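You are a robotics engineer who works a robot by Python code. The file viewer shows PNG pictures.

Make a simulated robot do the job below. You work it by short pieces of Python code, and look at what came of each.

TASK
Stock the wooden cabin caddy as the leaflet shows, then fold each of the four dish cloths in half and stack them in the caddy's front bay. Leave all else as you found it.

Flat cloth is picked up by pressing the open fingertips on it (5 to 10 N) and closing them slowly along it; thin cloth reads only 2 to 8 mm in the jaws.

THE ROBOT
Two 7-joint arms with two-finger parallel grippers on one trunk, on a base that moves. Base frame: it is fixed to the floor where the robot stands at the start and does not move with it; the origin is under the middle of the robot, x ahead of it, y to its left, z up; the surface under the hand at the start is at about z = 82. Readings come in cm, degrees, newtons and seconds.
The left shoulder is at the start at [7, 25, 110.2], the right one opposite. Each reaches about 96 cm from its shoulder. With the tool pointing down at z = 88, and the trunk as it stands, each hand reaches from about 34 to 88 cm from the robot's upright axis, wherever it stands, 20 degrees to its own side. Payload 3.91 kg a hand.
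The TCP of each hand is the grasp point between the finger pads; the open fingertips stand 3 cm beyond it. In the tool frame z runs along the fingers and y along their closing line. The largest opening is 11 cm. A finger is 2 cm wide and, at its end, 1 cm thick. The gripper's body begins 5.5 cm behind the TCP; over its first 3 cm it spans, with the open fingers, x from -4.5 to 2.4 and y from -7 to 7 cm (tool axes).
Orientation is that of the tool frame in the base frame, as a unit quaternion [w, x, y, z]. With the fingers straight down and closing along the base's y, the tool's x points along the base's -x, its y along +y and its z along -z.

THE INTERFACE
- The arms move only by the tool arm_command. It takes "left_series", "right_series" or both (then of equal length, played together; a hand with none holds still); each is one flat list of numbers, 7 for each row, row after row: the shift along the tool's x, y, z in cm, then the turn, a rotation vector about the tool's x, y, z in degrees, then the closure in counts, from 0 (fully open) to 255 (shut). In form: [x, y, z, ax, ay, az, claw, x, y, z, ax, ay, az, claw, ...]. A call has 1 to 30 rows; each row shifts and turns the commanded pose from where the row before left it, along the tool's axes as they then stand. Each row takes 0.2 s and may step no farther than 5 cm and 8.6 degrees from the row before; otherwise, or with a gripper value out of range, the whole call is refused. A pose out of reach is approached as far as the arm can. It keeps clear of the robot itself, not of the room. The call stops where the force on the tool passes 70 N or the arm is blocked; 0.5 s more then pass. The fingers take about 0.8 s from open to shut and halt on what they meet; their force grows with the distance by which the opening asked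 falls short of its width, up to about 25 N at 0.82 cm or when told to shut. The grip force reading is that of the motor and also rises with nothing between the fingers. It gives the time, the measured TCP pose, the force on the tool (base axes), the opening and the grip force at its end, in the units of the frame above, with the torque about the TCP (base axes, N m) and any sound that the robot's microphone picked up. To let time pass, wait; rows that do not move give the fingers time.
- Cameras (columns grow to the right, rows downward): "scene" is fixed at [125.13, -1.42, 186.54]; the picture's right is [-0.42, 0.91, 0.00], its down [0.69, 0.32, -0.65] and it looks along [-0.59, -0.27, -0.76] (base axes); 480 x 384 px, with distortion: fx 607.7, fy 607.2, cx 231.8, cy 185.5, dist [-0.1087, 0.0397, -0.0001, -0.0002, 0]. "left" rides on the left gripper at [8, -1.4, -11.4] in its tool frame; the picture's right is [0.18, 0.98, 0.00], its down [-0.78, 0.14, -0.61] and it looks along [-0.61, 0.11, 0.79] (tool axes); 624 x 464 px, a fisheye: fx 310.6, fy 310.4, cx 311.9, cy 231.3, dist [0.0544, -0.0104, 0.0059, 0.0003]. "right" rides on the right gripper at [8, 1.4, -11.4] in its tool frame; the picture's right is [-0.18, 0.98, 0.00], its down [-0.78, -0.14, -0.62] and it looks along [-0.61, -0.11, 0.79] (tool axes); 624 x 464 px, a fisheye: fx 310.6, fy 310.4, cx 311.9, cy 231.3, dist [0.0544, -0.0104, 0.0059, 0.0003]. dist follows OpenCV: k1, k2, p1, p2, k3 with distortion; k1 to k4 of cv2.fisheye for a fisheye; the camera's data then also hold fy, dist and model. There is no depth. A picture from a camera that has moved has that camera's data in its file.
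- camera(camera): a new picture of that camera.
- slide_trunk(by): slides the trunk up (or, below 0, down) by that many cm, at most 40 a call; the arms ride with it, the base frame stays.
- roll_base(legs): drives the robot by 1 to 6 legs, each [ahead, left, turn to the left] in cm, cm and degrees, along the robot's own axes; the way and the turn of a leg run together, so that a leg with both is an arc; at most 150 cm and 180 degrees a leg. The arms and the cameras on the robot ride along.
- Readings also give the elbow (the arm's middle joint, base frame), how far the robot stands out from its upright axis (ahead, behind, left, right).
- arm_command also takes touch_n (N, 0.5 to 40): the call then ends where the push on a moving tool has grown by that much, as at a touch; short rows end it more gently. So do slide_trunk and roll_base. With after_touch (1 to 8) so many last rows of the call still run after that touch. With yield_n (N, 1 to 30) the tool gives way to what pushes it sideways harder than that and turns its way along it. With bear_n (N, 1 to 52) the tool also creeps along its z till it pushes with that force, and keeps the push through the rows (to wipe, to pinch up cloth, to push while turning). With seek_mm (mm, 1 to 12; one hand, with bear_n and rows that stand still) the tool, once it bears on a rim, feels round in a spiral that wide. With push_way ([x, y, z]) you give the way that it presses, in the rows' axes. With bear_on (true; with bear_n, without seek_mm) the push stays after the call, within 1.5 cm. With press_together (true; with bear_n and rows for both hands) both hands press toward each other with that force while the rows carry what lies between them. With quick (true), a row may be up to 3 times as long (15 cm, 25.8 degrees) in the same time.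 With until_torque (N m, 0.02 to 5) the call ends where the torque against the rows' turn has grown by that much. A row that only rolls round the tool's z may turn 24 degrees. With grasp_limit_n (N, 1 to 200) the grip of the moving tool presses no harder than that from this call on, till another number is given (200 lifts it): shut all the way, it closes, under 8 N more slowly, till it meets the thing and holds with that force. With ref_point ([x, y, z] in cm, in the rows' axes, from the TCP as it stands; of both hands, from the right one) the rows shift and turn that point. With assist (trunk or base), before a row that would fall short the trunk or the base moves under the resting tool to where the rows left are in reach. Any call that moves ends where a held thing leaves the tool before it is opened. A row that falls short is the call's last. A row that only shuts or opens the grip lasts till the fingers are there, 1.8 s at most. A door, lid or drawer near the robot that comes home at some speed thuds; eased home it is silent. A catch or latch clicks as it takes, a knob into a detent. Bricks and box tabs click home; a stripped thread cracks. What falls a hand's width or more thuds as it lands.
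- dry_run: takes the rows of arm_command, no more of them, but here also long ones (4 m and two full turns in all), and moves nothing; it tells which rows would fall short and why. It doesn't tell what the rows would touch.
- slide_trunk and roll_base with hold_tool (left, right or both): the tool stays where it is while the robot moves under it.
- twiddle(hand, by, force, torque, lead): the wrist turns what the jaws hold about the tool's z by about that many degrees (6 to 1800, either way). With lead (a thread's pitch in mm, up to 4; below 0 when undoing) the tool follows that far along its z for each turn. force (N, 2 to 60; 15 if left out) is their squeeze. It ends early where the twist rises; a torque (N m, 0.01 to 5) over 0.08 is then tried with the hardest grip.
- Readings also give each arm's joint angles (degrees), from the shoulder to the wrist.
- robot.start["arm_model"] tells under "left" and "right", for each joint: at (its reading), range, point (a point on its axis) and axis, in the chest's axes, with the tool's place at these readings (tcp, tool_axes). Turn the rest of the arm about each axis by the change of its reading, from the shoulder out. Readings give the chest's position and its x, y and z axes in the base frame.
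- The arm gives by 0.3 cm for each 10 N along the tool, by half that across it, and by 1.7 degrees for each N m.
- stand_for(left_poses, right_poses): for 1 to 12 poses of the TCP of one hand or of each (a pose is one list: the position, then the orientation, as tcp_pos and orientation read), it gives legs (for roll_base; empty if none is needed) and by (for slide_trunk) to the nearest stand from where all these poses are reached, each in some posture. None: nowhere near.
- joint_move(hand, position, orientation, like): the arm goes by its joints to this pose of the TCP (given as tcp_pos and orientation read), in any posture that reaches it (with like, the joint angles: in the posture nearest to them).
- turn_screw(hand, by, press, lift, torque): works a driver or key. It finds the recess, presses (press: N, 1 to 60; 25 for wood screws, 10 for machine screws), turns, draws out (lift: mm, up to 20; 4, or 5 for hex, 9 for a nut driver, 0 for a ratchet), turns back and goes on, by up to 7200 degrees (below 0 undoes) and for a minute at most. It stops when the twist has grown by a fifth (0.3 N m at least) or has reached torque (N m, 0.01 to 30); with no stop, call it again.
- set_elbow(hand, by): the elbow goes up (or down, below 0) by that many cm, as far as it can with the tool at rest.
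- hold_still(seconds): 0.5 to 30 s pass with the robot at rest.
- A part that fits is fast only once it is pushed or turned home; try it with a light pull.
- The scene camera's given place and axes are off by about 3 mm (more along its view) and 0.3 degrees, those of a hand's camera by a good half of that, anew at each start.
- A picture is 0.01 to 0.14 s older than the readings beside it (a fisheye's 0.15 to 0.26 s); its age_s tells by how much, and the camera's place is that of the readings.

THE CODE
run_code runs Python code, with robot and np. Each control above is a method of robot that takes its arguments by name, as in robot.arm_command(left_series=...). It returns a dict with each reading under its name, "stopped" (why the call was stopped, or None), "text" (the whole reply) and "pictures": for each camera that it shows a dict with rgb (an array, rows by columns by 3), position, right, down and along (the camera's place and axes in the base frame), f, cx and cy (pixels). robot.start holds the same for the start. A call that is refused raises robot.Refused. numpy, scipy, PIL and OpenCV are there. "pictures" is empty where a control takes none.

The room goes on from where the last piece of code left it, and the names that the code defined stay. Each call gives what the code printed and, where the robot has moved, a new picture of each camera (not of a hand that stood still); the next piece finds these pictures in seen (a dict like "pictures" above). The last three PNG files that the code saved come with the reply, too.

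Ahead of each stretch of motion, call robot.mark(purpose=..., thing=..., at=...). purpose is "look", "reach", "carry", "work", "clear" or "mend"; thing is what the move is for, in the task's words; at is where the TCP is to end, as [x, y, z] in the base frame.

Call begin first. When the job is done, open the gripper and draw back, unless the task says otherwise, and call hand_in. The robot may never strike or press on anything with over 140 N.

Request:
begin()

```text
The code runs in /workdir/runs/start0.
t: 0.0
left_tcp_pos: [49.86, -3.51, 105.78]
left_orientation: [0.003, 0.004, 1.0, 0.002]
left_ft_force: [0.0, 0.0, 0.0]
left_ft_torque: [0.0, 0.0, 0.0]
left_finger_gap: 11.0
left_gripper_force: 0.0
left_joint angles: [104.3, 14.5, -84.3, 98.9, -75.2, 96.9, -94.4]
left_elbow: [44.98, 33.08, 119.99]
right_tcp_pos: [37.09, -44.73, 105.31]
right_orientation: [0.003, -0.001, 1.0, -0.002]
right_ft_force: [0.0, 0.0, 0.0]
right_ft_torque: [0.0, 0.0, 0.0]
right_finger_gap: 11.0
right_gripper_force: 0.2
right_joint angles: [18.7, 112.8, -6.6, 126.7, 114.7, -87.3, 30.9]
right_elbow: [4.0, -61.99, 125.29]
trunk travel left (down, up): [-53.7, 40.3]
robot x, y, heading: [-0.26, -0.15, -0.1]
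stands out: [54.0, 29.0, 39.0, 71.0]
chest position: [0.33, -0.18, 110.13]
chest axes: [[1.0, 0.0, -0.003], [0.0, 1.0, 0.0016], [0.003, -0.0016, 1.0]]
at 0 s; pictures: scene, right, left
```

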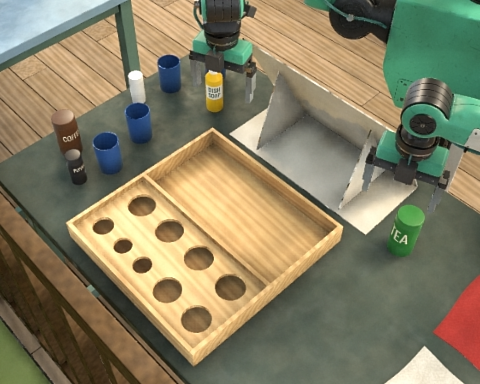

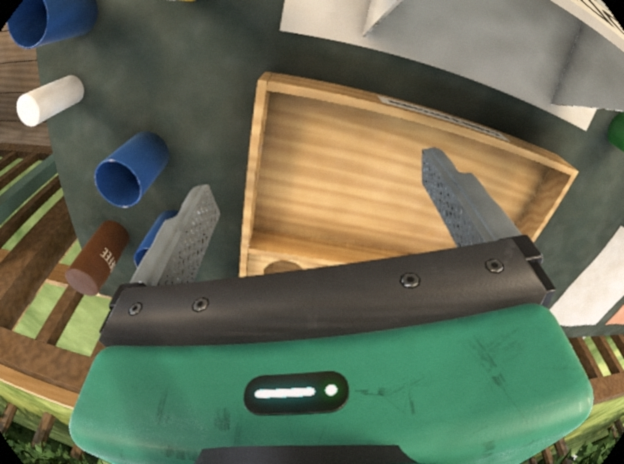

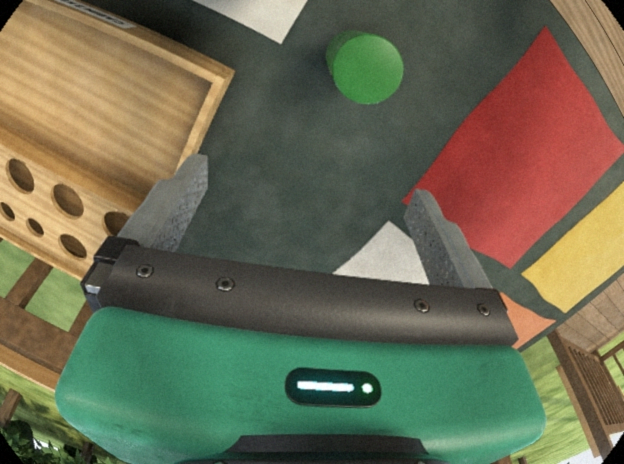

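```python
import numpy as np, cv2, os, json
from PIL import Image
print(os.getcwd())
print(robot.start.keys())
P=robot.start['pictures']
for k,v in P.items():
    print(k,{a:(b if a!='rgb' else b.shape) for a,b in v.items()})
def up(img,name,s=3,box=None):
    im=Image.fromarray(img)
    if box: im=im.crop(box)
    im=im.resize((int(im.width*s),int(im.height*s)),Image.LANCZOS); im.save(name)
up(P['scene']['rgb'],'s.png',3)
up(P['left']['rgb'],'l.png',2)
up(P['right']['rgb'],'r.png',2)
print(robot.start['arm_model'])
```

```text
/workdir/runs/start0
dict_keys(['stopped', 'text', 't', 'left_tcp_pos', 'left_orientation', 'left_ft_force', 'left_ft_torque', 'left_finger_gap', 'left_gripper_force', 'left_joint angles', 'left_elbow', 'right_tcp_pos', 'right_orientation', 'right_ft_force', 'right_ft_torque', 'right_finger_gap', 'right_gripper_force', 'right_joint angles', 'right_elbow', 'trunk travel left (down, up)', 'robot x, y, heading', 'stands out', 'chest position', 'chest axes', 'pictures', 'arm_model'])
scene {'position': array([125.13,  -1.42, 186.54]), 'right': array([-0.4194,  0.9078,  0.    ]), 'down': array([ 0.6922,  0.3198, -0.647 ]), 'along': array([-0.5874, -0.2714, -0.7625]), 'f': 607.7, 'cx': 231.8, 'cy': 185.5, 'fy': 607.2, 'dist': array([-1.087e-01,  3.970e-02, -1.000e-04, -2.000e-04,  0.000e+00]), 'model': 'radial', 'age_s': 0.042, 'rgb': (384, 480, 3)}
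right {'position': array([ 29.03, -43.32, 116.64]), 'right': array([ 0.1763,  0.9844, -0.0032]), 'down': array([ 0.7726, -0.1363,  0.6201]), 'along': array([ 0.61  , -0.1118, -0.7845]), 'f': 310.6, 'cx': 311.9, 'cy': 231.3, 'fy': 310.4, 'dist': array([ 0.0544, -0.0104,  0.0059,  0.0003]), 'model': 'fisheye', 'age_s': 0.179, 'rgb': (464, 624, 3)}
left {'position': array([ 41.85,  -4.92, 117.11]), 'right': array([-0.1711,  0.9852,  0.0022]), 'down': array([0.7736, 0.133 , 0.6195]), 'along': array([ 0.6101,  0.1076, -0.785 ]), 'f': 310.6, 'cx': 311.9, 'cy': 231.3, 'fy': 310.4, 'dist': array([ 0.0544, -0.0104,  0.0059,  0.0003]), 'model': 'fisheye', 'age_s': 0.183, 'rgb': (464, 624, 3)}
{'left': {'at': [104.29, 14.49, -84.28, 98.93, -75.22, 96.91, -94.44], 'range': [[-66.0, 170.0], [-23.0, 147.0], [-147.0, 147.0], [2.0, 144.0], [-164.0, 164.0], [-115.0, 115.0], [-172.0, 172.0]], 'point': [[6.67, 17.62, 0.02], [6.67, 25.18, 0.01], [17.92, 28.19, 2.91], [44.61, 33.28, 9.99], [47.33, 21.75, 11.94], [49.04, -3.17, 14.98], [49.1, -3.17, 9.48]], 'axis': [[0.0, -1.0, 0.0016], [-0.2497, 0.0016, 0.9683], [-0.9375, -0.2505, -0.2413], [0.2726, -0.0981, -0.9571], [-0.0679, 0.9903, -0.1208], [0.9975, 0.0697, 0.0104], [-0.0104, -0.0003, 0.9999]], 'slides': [False, False, False, False, False, False, False], 'tcp': [49.24, -3.17, -4.02], 'tool_axes': [[-0.9999, 0.0078, -0.0104], [0.0078, 1.0, 0.0003], [0.0104, 0.0003, -0.9999]]}, 'right': {'at': [18.75, 112.81, -6.62, 126.67, 114.69, -87.26, 30.93], 'range': [[-66.0, 170.0], [-23.0, 147.0], [-147.0, 147.0], [2.0, 144.0], [-164.0, 164.0], [-115.0, 115.0], [-172.0, 172.0]], 'point': [[6.67, -17.26, 0.08], [6.67, -24.82, 0.09], [5.16, -35.87, 4.51], [3.59, -61.75, 15.27], [14.7, -57.19, 15.63], [36.24, -44.25, 14.56], [36.3, -44.29, 9.06]], 'axis':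 [[0.0, -1.0, 0.0016], [-0.946, -0.0005, -0.3242], [-0.1257, -0.9212, 0.3683], [-0.1878, 0.3866, 0.9029], [0.8565, 0.5145, -0.0422], [0.5153, -0.8569, 0.0116], [0.0108, -0.007, -0.9999]], 'slides': [False, False, False, False, False, False, False], 'tcp': [36.45, -44.38, -4.43], 'tool_axes': [[-0.9999, -0.0017, -0.0108], [-0.0016, 1.0, -0.007], [0.0108, -0.007, -0.9999]]}}
at 0 s; pictures: s.png, l.png, r.png
```

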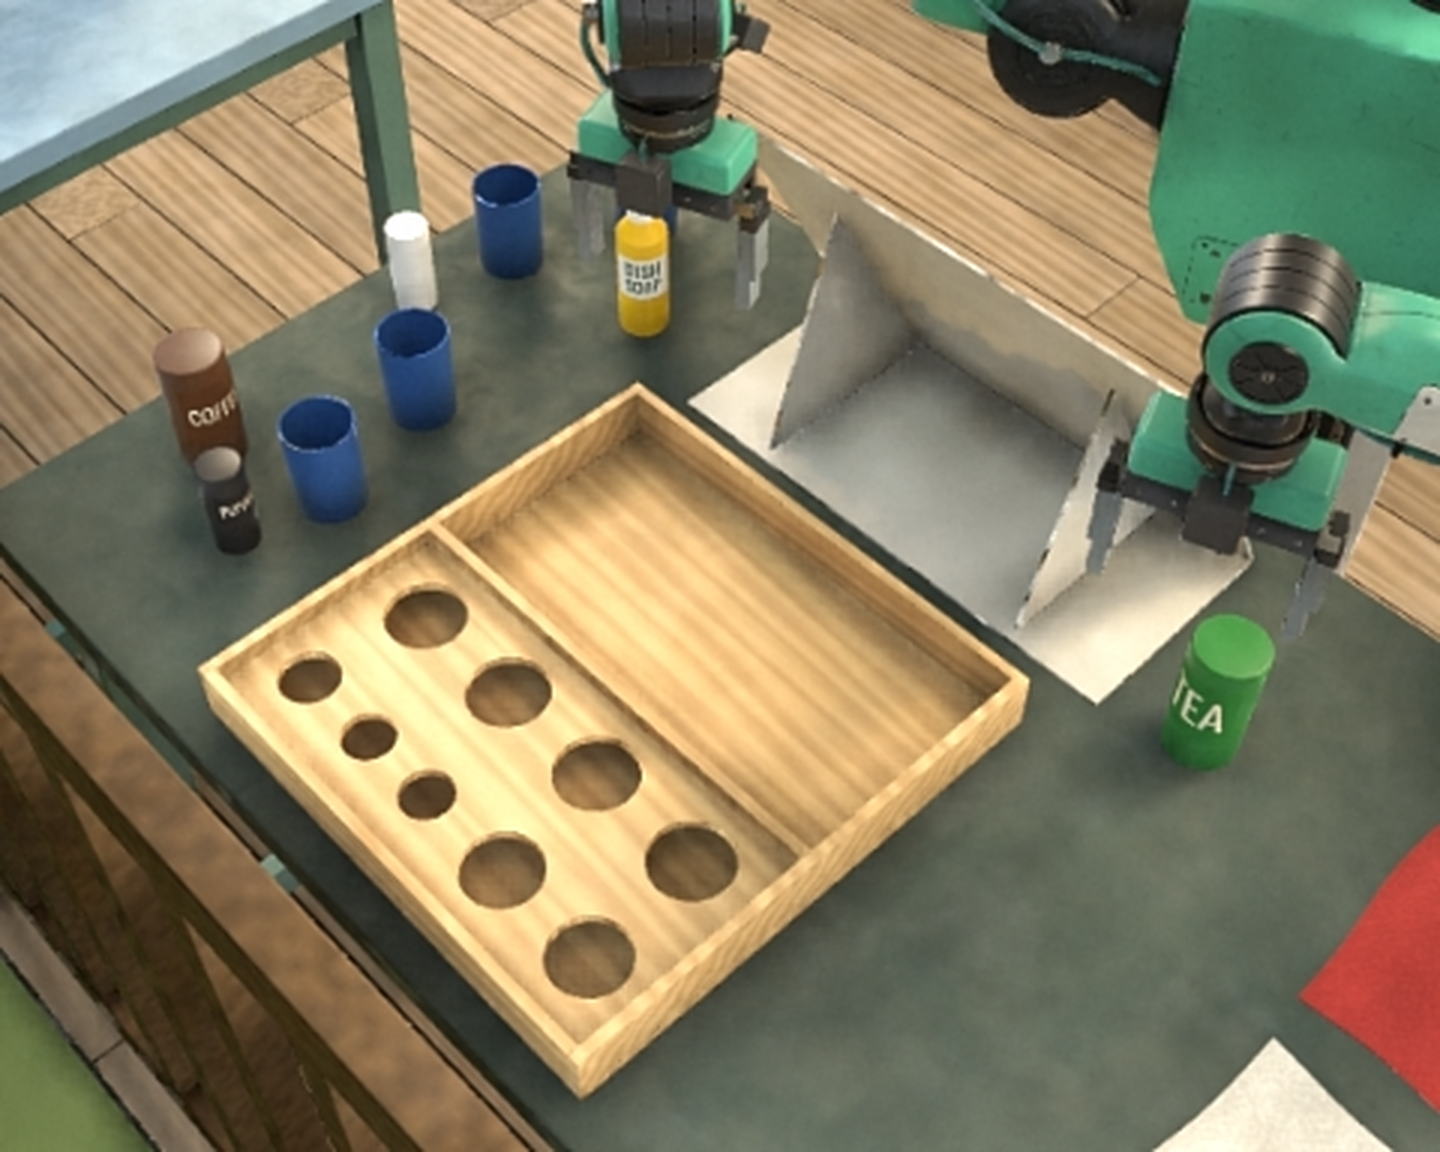

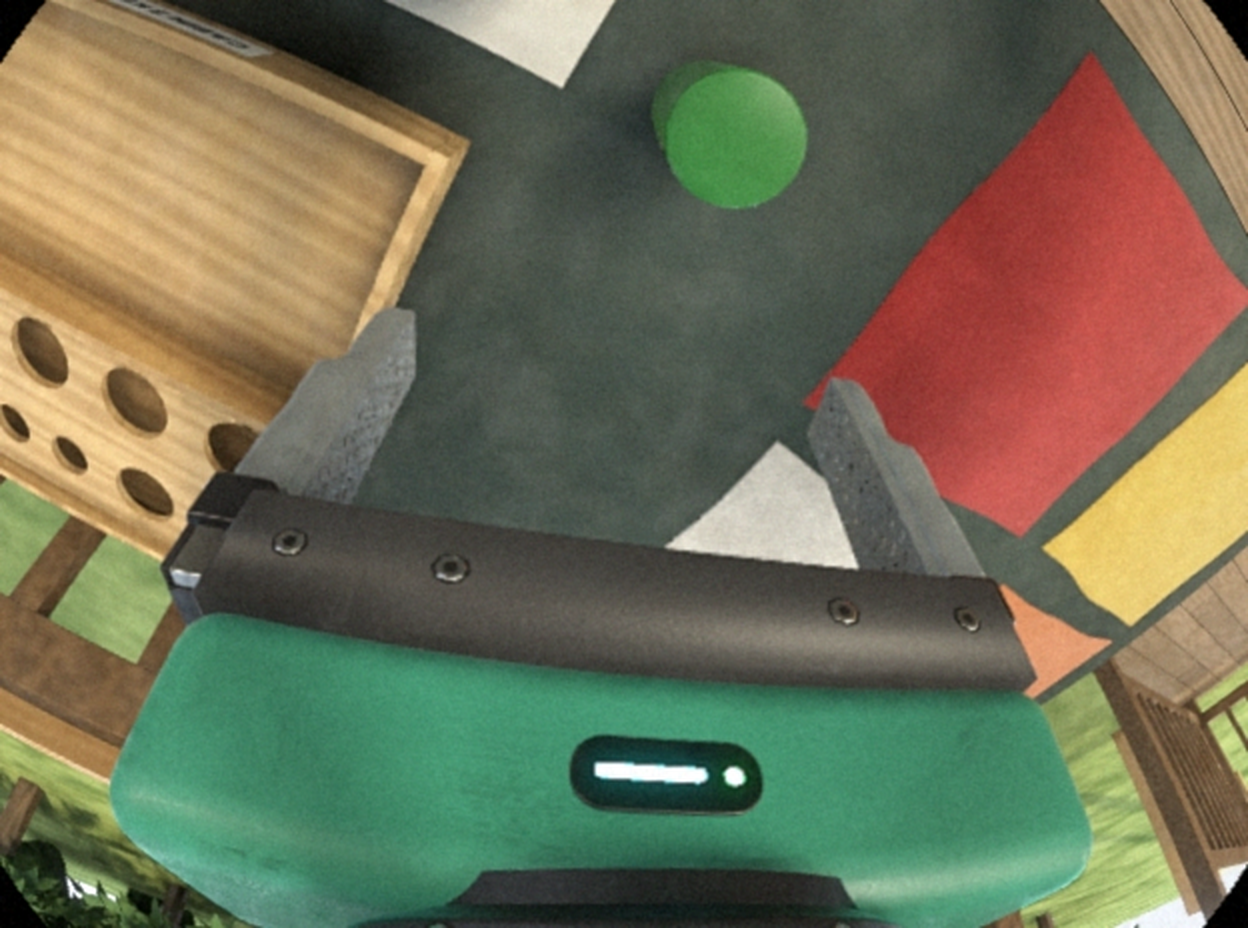

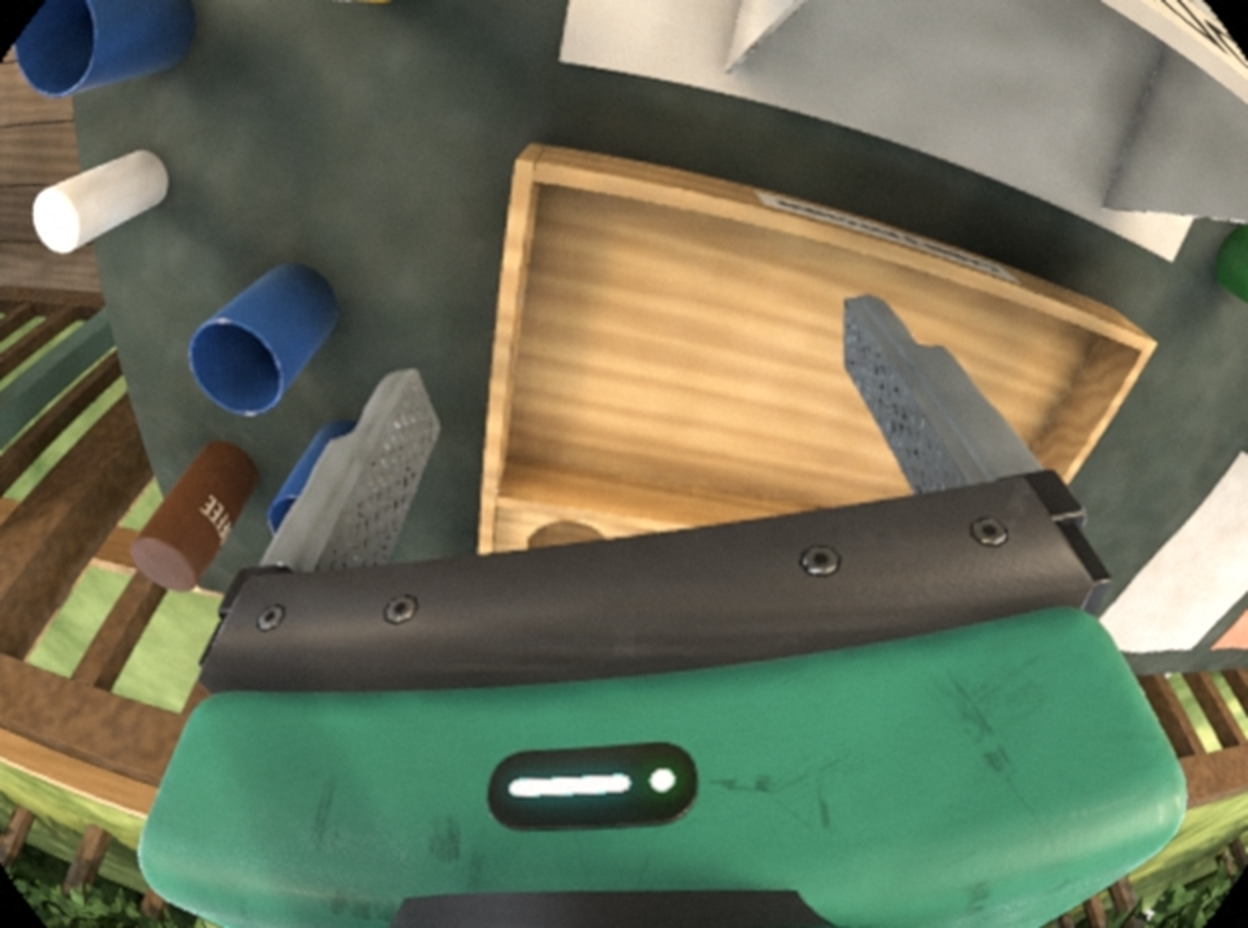

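```python
from scipy.spatial.transform import Rotation as R, Slerp
np.set_printoptions(precision=2,suppress=True,linewidth=160)
def camR(c): 
    M=np.array([c['right'],c['down'],c['along']],float).T
    u,s,vt=np.linalg.svd(M); return u@vt
def Kof(c): return np.array([[c['f'],0,c['cx']],[0,c['fy'],c['cy']],[0,0,1.]])
def ray(c,uv):
    uv=np.array(uv,float).reshape(-1,1,2)
    if c['model']=='fisheye':
        x=(uv[:,0,0]-c['cx'])/c['f']; y=(uv[:,0,1]-c['cy'])/c['fy']
        rd=np.hypot(x,y); th=rd.copy(); k=c['dist']
        for i in range(20):
            t2=th*th
            f=th*(1+k[0]*t2+k[1]*t2**2+k[2]*t2**3+k[3]*t2**4)-rd
            df=1+3*k[0]*t2+5*k[1]*t2**2+7*k[2]*t2**3+9*k[3]*t2**4
            th-=f/df
        s=np.sin(th)/np.maximum(rd,1e-9)
        d=np.stack([x*s,y*s,np.cos(th)],1)
    else:
        p=cv2.undistortPoints(uv,Kof(c),np.array(c['dist'])).reshape(-1,2)
        d=np.c_[p,np.ones(len(p))]; d/=np.linalg.norm(d,axis=1)[:,None]
    return d@camR(c).T
def proj(c,X):
    X=np.array(X,float).reshape(-1,3)
    q=(X-c['position'])@camR(c)
    if c['model']=='fisheye':
        r=np.hypot(q[:,0],q[:,1]); th=np.arctan2(r,q[:,2]); k=c['dist']; t2=th*th
        rd=th*(1+k[0]*t2+k[1]*t2**2+k[2]*t2**3+k[3]*t2**4)
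        s=rd/np.maximum(r,1e-9)
        return np.stack([q[:,0]*s*c['f']+c['cx'],q[:,1]*s*c['fy']+c['cy']],1)
    p,_=cv2.projectPoints(q.reshape(-1,1,3),np.zeros(3),np.zeros(3),Kof(c),np.array(c['dist']))
    return p.reshape(-1,2)
def onz(c,uv,z):
    d=ray(c,uv); t=(z-c['position'][2])/d[:,2]
    return c['position']+d*t[:,None]
def tri(obs):
    A=np.zeros((3,3));b=np.zeros(3)
    for c,uv in obs:
        d=ray(c,uv)[0]; M=np.eye(3)-np.outer(d,d); A+=M; b+=M@c['position']
    X=np.linalg.solve(A,b)
    return X,[float(np.linalg.norm(np.cross(X-c['position'],ray(c,uv)[0]))) for c,uv in obs]
def U(u,v,s): return [(u+0.5)/s-0.5,(v+0.5)/s-0.5]
def ortho(c,z,x0,x1,y0,y1,ppc=10,name=None,grid=5):
    # top view: up = +x, left = +y
    xs=np.arange(x1,x0,-1/ppc); ys=np.arange(y1,y0,-1/ppc)
    YY,XX=np.meshgrid(ys,xs)
    pts=np.stack([XX.ravel(),YY.ravel(),np.full(XX.size,z)],1)
    uv=proj(c,pts).astype(np.float32)
    im=cv2.remap(c['rgb'],uv[:,0].reshape(XX.shape),uv[:,1].reshape(XX.shape),cv2.INTER_CUBIC)
    im=np.ascontiguousarray(im)
    if grid:
        ov=im.copy()
        for x in np.arange(np.ceil(x0/grid)*grid,x1,grid):
            r=int(round((x1-x)*ppc)); cv2.line(ov,(0,r),(im.shape[1],r),(255,255,0),1)
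        for y in np.arange(np.ceil(y0/grid)*grid,y1,grid):
            r=int(round((y1-y)*ppc)); cv2.line(ov,(r,0),(r,im.shape[0]),(255,255,0),1)
        im=cv2.addWeighted(im,0.75,ov,0.25,0)
        for x in np.arange(np.ceil(x0/grid)*grid,x1,grid):
            r=int(round((x1-x)*ppc)); cv2.putText(im,'%g'%x,(2,r-2),0,0.4,(0,255,255),1)
        for y in np.arange(np.ceil(y0/grid)*grid,y1,grid):
            r=int(round((y1-y)*ppc)); cv2.putText(im,'%g'%y,(r+2,12),0,0.4,(0,255,255),1)
    if name: Image.fromarray(im).save(name)
    return im
S,L0,R0=P['scene'],P['left'],P['right']
print('caddy NL top',tri([(S,U(1028,681,3)),(L0,U(468,142,2)),(R0,U(1156,344,2))]))
print('caddy NR top',tri([(S,U(639,383,3)),(R0,U(519,153,2))]))
print('easel corner L',tri([(S,U(1098,703,3)),(L0,U(563,88,2)),(R0,U(1172,260,2))]))
print('easel corner R',tri([(S,U(688,403,3)),(R0,U(560,62,2))]))
print('tea top',tri([(S,U(1232,647,3)),(L0,U(736,137,2))]))
print('white cloth',tri([(S,U(1274,1039,3)),(L0,U(778,441,2)),(R0,U(1243,453,2))]))
print('red cloth',tri([(S,U(1299,996,3)),(L0,U(805,404,2))]))
print('salt top',tri([(S,U(407,228,3)),(R0,U(57,218,2))]))
print('cup top',tri([(S,U(412,333,3)),(R0,U(236,367,2))]))
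print('cup top',tri([(S,U(507,187,3)),(R0,U(55,48,2))]))
print('coffee top',tri([(S,U(189,350,3)),(R0,U(163,563,2))]))
ortho(S,82,10,100,-90,30,9,'os.png')
ortho(L0,82,15,100,-30,70,10,'ol.png')
ortho(R0,82,15,100,-95,5,10,'or.png')
```

```text
caddy NL top (array([ 48.2 , -11.56,  86.52]), [0.4394429371521498, 0.5605558982313513, 0.4291043595188293])
caddy NR top (array([ 33.29, -49.07,  86.1 ]), [0.22436081936426153, 0.22436081936427926])
easel corner L (array([44.8 , -7.25, 82.14]), [0.2347085694685794, 0.3405076950579304, 0.34784636502124155])
easel corner R (array([ 29.51, -46.67,  81.43]), [0.28667419708056213, 0.2866741970805699])
tea top (array([44.69,  0.12, 92.15]), [0.10848682842307242, 0.10848682842307518])
white cloth (array([65.1 , 10.61, 82.25]), [0.2715521738165866, 0.3517954023021901, 0.5270100496069792])
red cloth (array([61.83, 11.26, 82.16]), [0.0821518335159908, 0.0821518335159898])
salt top (array([ 28.1 , -72.91,  90.35]), [0.5899127814072849, 0.5899127814072687])
cup top (array([ 39.25, -65.82,  90.41]), [0.47982409747626925, 0.4798240974763092])
cup top (array([ 20.79, -67.46,  91.18]), [0.6344130910989884, 0.6344130910989559])
coffee top (array([ 50.19, -78.47,  93.16]), [0.4994550292193337, 0.49945502921932844])
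at 0 s; pictures: os.png, ol.png, or.png
```

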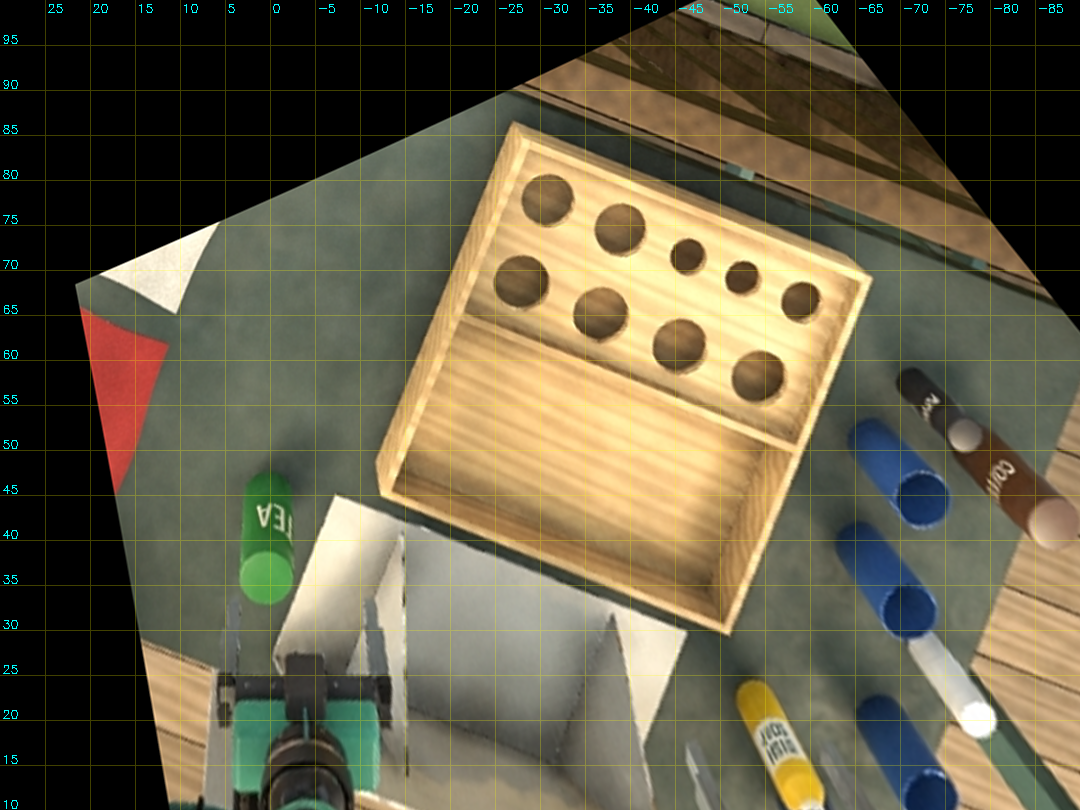

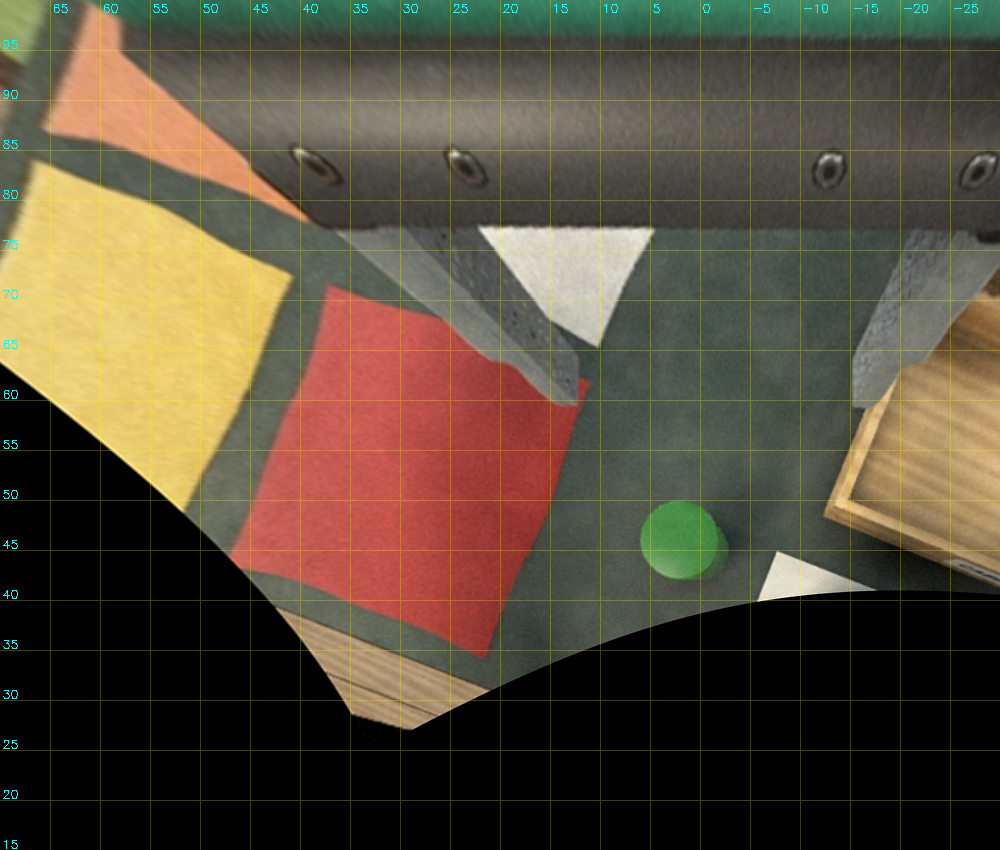

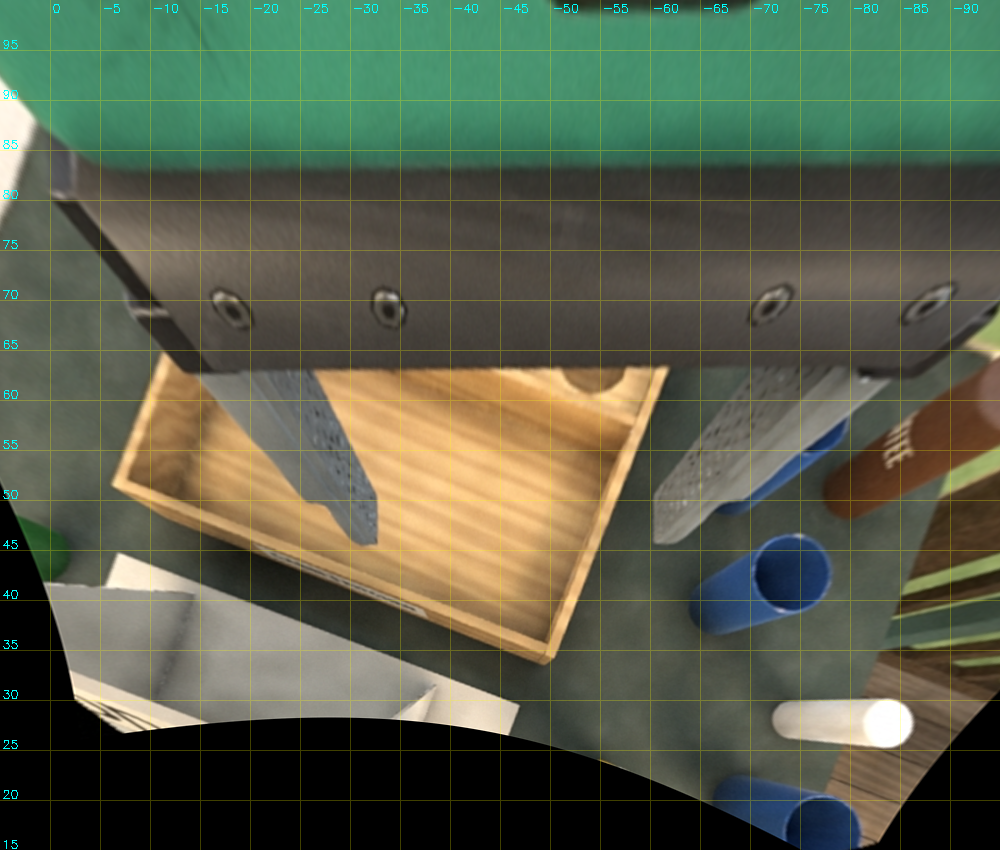

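```python
TH=np.radians(-21.5)
eu=np.array([np.cos(TH),np.sin(TH),0]); ev=np.array([-np.sin(TH),np.cos(TH),0]); ez=np.array([0,0,1.])
MT=np.stack([eu,ev,ez],1)
def T2B(p): return np.array(p,float)@MT.T
def B2T(p): return np.array(p,float)@MT
def onplane(c,uv,p0,n):
    d=ray(c,uv); t=((np.array(p0)-c['position'])@n)/(d@n); return c['position']+d*t[:,None]
print('board TR',B2T(onplane(S,U(762,140,3),T2B([0,-32.6,0]),ev)))
print('board BL',B2T(onz(S,U(1252,565,3),82.2)))
print('sup R base',B2T(onz(S,[U(772,445,3),U(918,345,3),U(1018,628,3)],82.2)))
v0=B2T(onz(S,U(772,445,3),82.2))[0,1]
print('sup R top',B2T(onplane(S,U(836,215,3),T2B([0,v0,0]),ev)))
print('table near edge',B2T(onz(S,[U(1340,575,3),U(1439,637,3),U(775,205,3)],82)), B2T(onz(L0,[U(1103,5,2),U(1245,228,2)],82)))
print('table right edge',B2T(onz(S,[U(0,490,3),U(570,165,3)],82)),B2T(onz(R0,[U(75,100,2),U(105,300,2),U(160,490,2)],82)))
print('table far edge',B2T(onz(S,[U(0,545,3),U(555,1150,3)],82)),B2T(onz(R0,[U(1130,672,2),U(1245,668,2)],82)))
print('table left edge',B2T(onz(L0,[U(1035,695,2),U(1245,545,2)],82)))
print('blue table',B2T(onz(S,[U(0,195,3),U(385,0,3)],82)), B2T(onz(S,[U(0,195,3),U(385,0,3)],75)))
# kinematics
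AM=robot.start['arm_model']
def fk(hand,q,chest=None,cax=None):
    m=AM[hand]; Rm=np.eye(3); t=np.zeros(3); pts=[]
    for i in range(7):
        p=np.array(m['point'][i]); a=np.array(m['axis'][i]); a=a/np.linalg.norm(a)
        pts.append(Rm@p+t)
        Ri=R.from_rotvec(a*np.radians(q[i]-m['at'][i])).as_matrix()
        t=Rm@(p-Ri@p)+t; Rm=Rm@Ri
    pts.append(Rm@np.array(m['tcp'])+t); Rt=Rm@np.array(m['tool_axes']).T
    pts=np.array(pts)
    if chest is not None:
        C=np.array(cax).T; pts=pts@C.T+np.array(chest); Rt=C@Rt
    return pts,Rt
st=robot.start
for h in ('left','right'):
    pts,Rt=fk(h,st[h+'_joint angles'],st['chest position'],st['chest axes']); print(h,B2T(pts), np.linalg.norm(np.diff(pts,axis=0),axis=1))
help(robot.arm_command); help(robot.dry_run); help(robot.roll_base); help(robot.mark)
```

```text
board TR [[ 36.44 -32.6  103.51]]
board BL [[25.94 10.08 82.2 ]]
sup R base [[ 43.35 -23.79  82.2 ]
 [ 26.27 -23.53  82.2 ]
 [ 43.48   1.61  82.2 ]]
sup R top [[ 37.62 -23.79 102.19]]
table near edge [[ 21.68  15.29  82.  ]
 [ 21.36  23.84  82.  ]
 [ 21.6  -44.93  82.  ]] [[21.12 31.34 82.  ]
 [20.95 53.39 82.  ]]
table right edge [[ 90.55 -62.61  82.  ]
 [ 31.14 -62.19  82.  ]] [[ 48.01 -64.1   82.  ]
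 [ 62.47 -64.25  82.  ]
 [ 80.95 -64.17  82.  ]]
table far edge [[ 93.46 -57.46  82.  ]
 [ 93.7    8.05  82.  ]] [[92.08 51.84 82.  ]
 [92.4  88.28 82.  ]]
table left edge [[69.65 92.97 82.  ]
 [36.14 96.14 82.  ]]
blue table [[ 71.83 -96.02  82.  ]
 [ 26.65 -96.53  82.  ]] [[  68.81 -105.43   75.  ]
 [  20.61 -105.98   75.  ]]
left [[  0.12  18.79 110.16]
 [ -2.65  25.83 110.16]
 [  6.72  32.75 113.03]
 [ 29.71  47.27 120.05]
 [ 36.48  37.54 121.97]
 [ 47.23  14.99 124.96]
 [ 47.27  15.01 119.46]
 [ 47.35  15.07 105.96]] [ 7.56 12.   28.08 12.01 25.16  5.5  13.5 ]
right [[ 12.9  -13.66 110.16]
 [ 15.68 -20.69 110.16]
 [ 18.34 -31.53 114.57]
 [ 26.41 -56.19 125.29]
 [ 35.07 -47.87 125.61]
 [ 50.35 -27.92 124.48]
 [ 50.4  -27.94 118.98]
 [ 50.51 -27.97 105.49]] [ 7.56 12.   28.07 12.01 25.15  5.5  13.49]
Help on function call in module __main__:

call(**given)

Help on function call in module __main__:

call(**given)

Help on function call in module __main__:

call(**given)

Help on function call in module __main__:

call(**given)
at 0 s; pictures: none, as the robot has not moved
```

```python
ST=dict(robot.start)
LOG=[]
def upd(r):
    for k,v in r.items():
        if k not in('pictures',): ST[k]=v
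    return r
def pose(h):
    q=ST[h+'_orientation']; return np.array(ST[h+'_tcp_pos'],float),R.from_quat([q[1],q[2],q[3],q[0]])
RD=R.from_matrix(np.diag([-1.,1,-1]))
def ori(yaw=0,pitch=0,roll=0):
    # yaw in the TABLE frame (deg), pitch: fingers lean forward, roll: fingers lean to the left
    return R.from_euler('z',yaw+np.degrees(TH),degrees=True)*R.from_euler('y',-pitch,degrees=True)*R.from_euler('x',roll,degrees=True)*RD
def wq(r):
    q=r.as_quat(); return [float(q[3]),float(q[0]),float(q[1]),float(q[2])]
def claw(gap): return float(np.clip(round(255*(1-gap/11.)),0,255))
CL={'left':0.,'right':0.}
def dense(p0,r0,c0,wps,blend):
    # wps: list of (posT, rot or None, claw or None); returns a dense path with rounded corners
    Ps=[p0];Rs=[r0];Cs=[c0]
    for w in wps:
        Ps.append(T2B(w[0]) if w[0] is not None else Ps[-1]); Rs.append(w[1] if len(w)>1 and w[1] is not None else Rs[-1]); Cs.append(w[2] if len(w)>2 and w[2] is not None else Cs[-1])
    Ps=np.array(Ps); n=len(Ps)-1
    ts=np.linspace(0,n,n*100+1)
    X=np.stack([np.interp(ts,np.arange(n+1),Ps[:,k]) for k in range(3)],1)
    for i in range(1,n):
        l0=np.linalg.norm(Ps[i]-Ps[i-1]); l1=np.linalg.norm(Ps[i+1]-Ps[i])
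        if l0<1e-6 or l1<1e-6 or blend<=0: continue
        b=min(blend,l0*0.5,l1*0.5); a0=b/l0; a1=b/l1
        A=Ps[i]+(Ps[i-1]-Ps[i])*a0; Bp=Ps[i]+(Ps[i+1]-Ps[i])*a1
        m=(ts>=i-a0)&(ts<=i+a1); tt=ts[m]; s=np.where(tt<i,0.5*(tt-(i-a0))/a0,0.5+0.5*(tt-i)/a1)[:,None]
        X[m]=(1-s)**2*A+2*s*(1-s)*Ps[i]+s*s*Bp
    Rr=Slerp(np.arange(n+1),R.concatenate(Rs))(ts); C=np.interp(ts,np.arange(n+1),Cs)
    return X,Rr,C
def cost(X,Rr,step,ang):
    d=np.linalg.norm(np.diff(X,axis=0),axis=1)/step; a=np.degrees((Rr[:-1].inv()*Rr[1:]).magnitude())/ang
    return np.r_[0,np.cumsum(np.maximum(np.maximum(d,a),1e-6))]
def prof(n,ease):
    w=np.ones(n)
    if ease and n>=4:
        w[0]=0.55; w[-1]=0.35; w[-2]=0.7
    return np.cumsum(w)/w.sum(), w.sum()
def nrows(c,ease):
    n=1
    while prof(n,ease)[1]<c-1e-6: n+=1
    return n
def torows(p0,r0,X,Rr,C):
    rows=[];p=p0;r=r0
    for i in range(len(X)):
        d=r.inv().apply(X[i]-p); w=np.degrees((r.inv()*Rr[i]).as_rotvec())
        rows.append([float(x) for x in d]+[float(x) for x in w]+[float(round(C[i]))]); p=X[i]; r=Rr[i]
    return rows
def plan(paths,step=4.2,ang=7.5,blend=5,ease=True,n=None,start=None):
    D={};N=1
    for h,wps in paths.items():
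        p0,r0=pose(h) if not(start and h in start) else start[h]
        X,Rr,C=dense(p0,r0,CL[h],wps,blend); s=cost(X,Rr,step,ang); D[h]=(p0,r0,X,Rr,C,s); N=max(N,nrows(s[-1],ease))
    if n: N=max(N,n)
    out={}
    for h,(p0,r0,X,Rr,C,s) in D.items():
        f=prof(N,ease)[0]*s[-1]; idx=np.interp(f,s,np.arange(len(s)))
        Xs=np.stack([np.interp(idx,np.arange(len(s)),X[:,k]) for k in range(3)],1)
        Rs=Slerp(np.arange(len(s)),Rr)(np.clip(idx,0,len(s)-1)); Cs=np.interp(idx,np.arange(len(s)),C)
        out[h]=torows(p0,r0,Xs,Rs,Cs)
    return out
def ypr(r):
    m=(R.from_euler('z',-np.degrees(TH),degrees=True)*r*RD.inv()).as_euler('ZYX',degrees=True); return np.array([m[0],-m[1],m[2]])
def show(hs=('left','right')):
    for h in hs:
        p,r=pose(h)
        print(h,'T',B2T(p),'ypr',ypr(r),'gap',ST[h+'_finger_gap'],'gF',ST[h+'_gripper_force'],'F',B2T(ST[h+'_ft_force']),'elb',B2T(ST[h+'_elbow']),'q',ST[h+'_joint angles'])
    b=ST['robot x, y, heading']; print('t',ST['t'],'base T',B2T([b[0],b[1],0])[:2],'head',round(b[2]-np.degrees(TH),1),'chest z',ST['chest position'][2],'stopped',ST['stopped'])
def send(rows,**kw):
    N=len(next(iter(rows.values()))); r=None
    for a in range(0,N,30):
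        args={h+'_series':[x for row in v[a:a+30] for x in row] for h,v in rows.items()}
        r=upd(robot.arm_command(**args,**kw)); LOG.append(r['text'])
        for h,v in rows.items(): CL[h]=v[a:a+30][-1][6]
        if r['stopped']: print('STOP:',r['stopped']); break
    return r
def dry(rows):
    N=len(next(iter(rows.values())))
    args={h+'_series':[x for row in v[:30] for x in row] for h,v in rows.items()}
    r=robot.dry_run(**args); print(N,'rows:',r['text']); return r
def mark(purpose,thing,atT): robot.mark(purpose=purpose,thing=thing,at=[round(float(x),1) for x in T2B(atT)])
def cam(c): return robot.camera(camera=c)['pictures'][c]
robot.mark(purpose='look',thing='leaflet',at=[12,-44.7,115.3])
r=upd(robot.slide_trunk(by=10)); print(r['text'])
r=upd(robot.roll_base(legs=[[-25,0,0]])); print(r['text'])
show()
```

```text
t: 1.8
left_tcp_pos: [49.89, -3.57, 115.71]
left_orientation: [0.002, 0.004, 1.0, 0.003]
left_ft_force: [0.0, -0.2, 0.3]
left_ft_torque: [0.03, 0.0, 0.0]
left_finger_gap: 11.0
left_gripper_force: 0.1
left_joint angles: [104.3, 14.4, -84.3, 98.9, -75.2, 96.9, -94.4]
left_elbow: [44.99, 33.0, 130.1]
right_tcp_pos: [37.13, -44.73, 115.24]
right_orientation: [0.002, -0.001, 1.0, -0.002]
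right_ft_force: [0.0, 0.0, 0.4]
right_ft_torque: [0.0, -0.01, 0.0]
right_finger_gap: 11.0
right_gripper_force: 0.0
right_joint angles: [18.7, 112.7, -6.6, 126.7, 114.7, -87.3, 31.0]
right_elbow: [3.99, -62.0, 135.31]
trunk travel left (down, up): [-63.7, 30.3]
robot x, y, heading: [-0.26, -0.15, -0.1]
stands out: [54.0, 29.0, 39.0, 71.0]
chest position: [0.38, -0.21, 120.18]
chest axes: [[1.0, 0.0, -0.0032], [0.0, 1.0, 0.0018], [0.0032, -0.0018, 1.0]]
t: 3.8
left_tcp_pos: [24.81, -3.62, 115.54]
left_orientation: [0.0, 0.004, 1.0, 0.003]
left_ft_force: [0.2, 0.1, -0.3]
left_ft_torque: [-0.01, 0.01, 0.01]
left_finger_gap: 11.0
left_gripper_force: 0.0
left_joint angles: [104.2, 14.4, -84.4, 98.7, -75.3, 96.9, -94.6]
left_elbow: [19.59, 32.99, 129.99]
right_tcp_pos: [11.95, -44.8, 115.15]
right_orientation: [0.0, 0.0, 1.0, -0.001]
right_ft_force: [-0.1, -0.5, 0.0]
right_ft_torque: [0.08, -0.03, 0.0]
right_finger_gap: 11.0
right_gripper_force: 0.1
right_joint angles: [18.2, 112.7, -6.3, 126.5, 114.7, -87.3, 30.9]
right_elbow: [-21.38, -62.02, 135.3]
trunk travel left (down, up): [-63.7, 30.3]
robot x, y, heading: [-25.44, 0.11, -0.2]
stands out: [55.0, 29.0, 39.0, 71.0]
chest position: [-24.82, -0.18, 120.15]
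chest axes: [[1.0, -0.0017, -0.0053], [0.0017, 1.0, 0.0017], [0.0053, -0.0017, 1.0]]
left T [ 24.41   5.72 115.54] ypr [21.04 -0.    0.34] gap 11.0 gF 0.0 F [ 0.15  0.17 -0.3 ] elb [  6.14  37.87 129.99] q [104.2, 14.4, -84.4, 98.7, -75.3, 96.9, -94.6]
right T [ 27.54 -37.3  115.15] ypr [21.5  -0.   -0.11] gap 11.0 gF 0.1 F [ 0.09 -0.5   0.  ] elb [  2.84 -65.54 135.3 ] q [18.2, 112.7, -6.3, 126.5, 114.7, -87.3, 30.9]
t 3.8 base T [-23.71  -9.22] head 21.3 chest z 120.15 stopped None
at 4 s; pictures: scene, right, left
```

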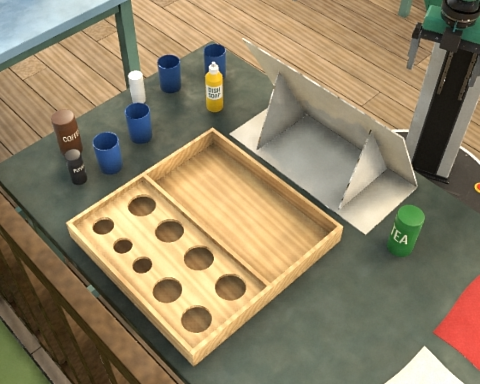

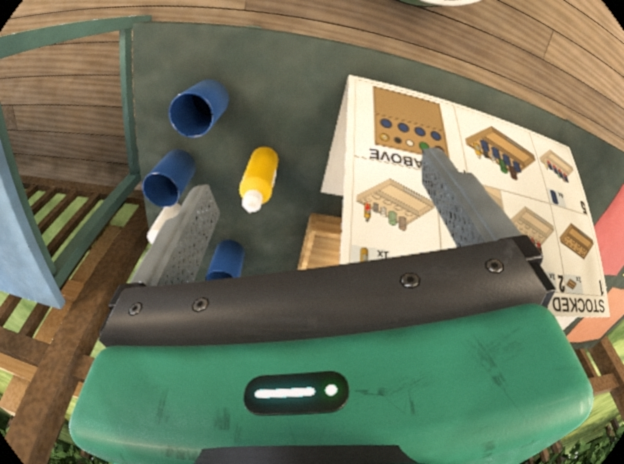

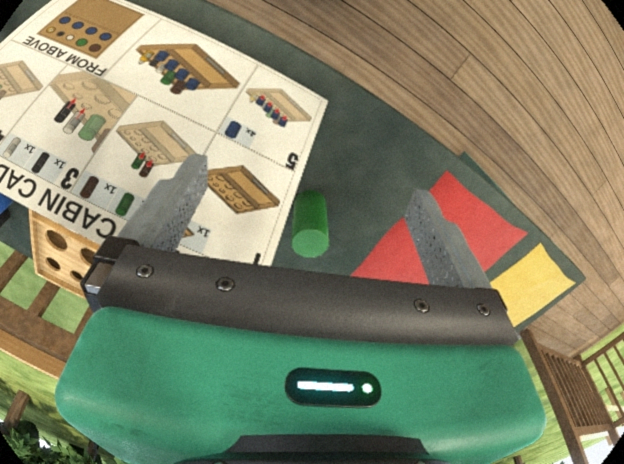

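```python
S1,L1,R1=seen['scene'],seen['left'],seen['right']
print('BL',B2T(tri([(L1,[328,101]),(R1,[571,146]),(S1,[416,183])])[0]))
print('BR',B2T(onz(R1,[349,75],82.5)))
print('TR',B2T(onplane(S1,[243,39],T2B([0,-32.6,0]),ev)),'TL',B2T(tri([(S1,[405,141]),(R1,[610,316])])[0]))
def rect(c,p0,ex,ey,w,h,ppc,name):
    a=np.arange(0,w,1/ppc); b=np.arange(h,0,-1/ppc); A,Bq=np.meshgrid(a,b)
    pts=p0+A.reshape(-1,1)*ex+Bq.reshape(-1,1)*ey
    uv=proj(c,pts).astype(np.float32)
    im=cv2.remap(c['rgb'],uv[:,0].reshape(A.shape),uv[:,1].reshape(A.shape),cv2.INTER_LANCZOS4)
    Image.fromarray(im).save(name); return im
bey=T2B([np.sin(np.radians(30)),0,np.cos(np.radians(30))]); bp0=T2B([24.0,11.5,82.0])
rect(L1,bp0,-ev,bey,46,30,32,'ll.png'); rect(R1,bp0,-ev,bey,46,30,32,'lr.png')
up(S1['rgb'],'s.png',3)
```

```text
BL [25.31  9.33 82.94]
BR [[ 25.78 -32.64  82.5 ]]
TR [[ 39.86 -32.6  107.22]] TL [ 40.68  10.64 108.23]
at 4 s; pictures: ll.png, lr.png, s.png
```

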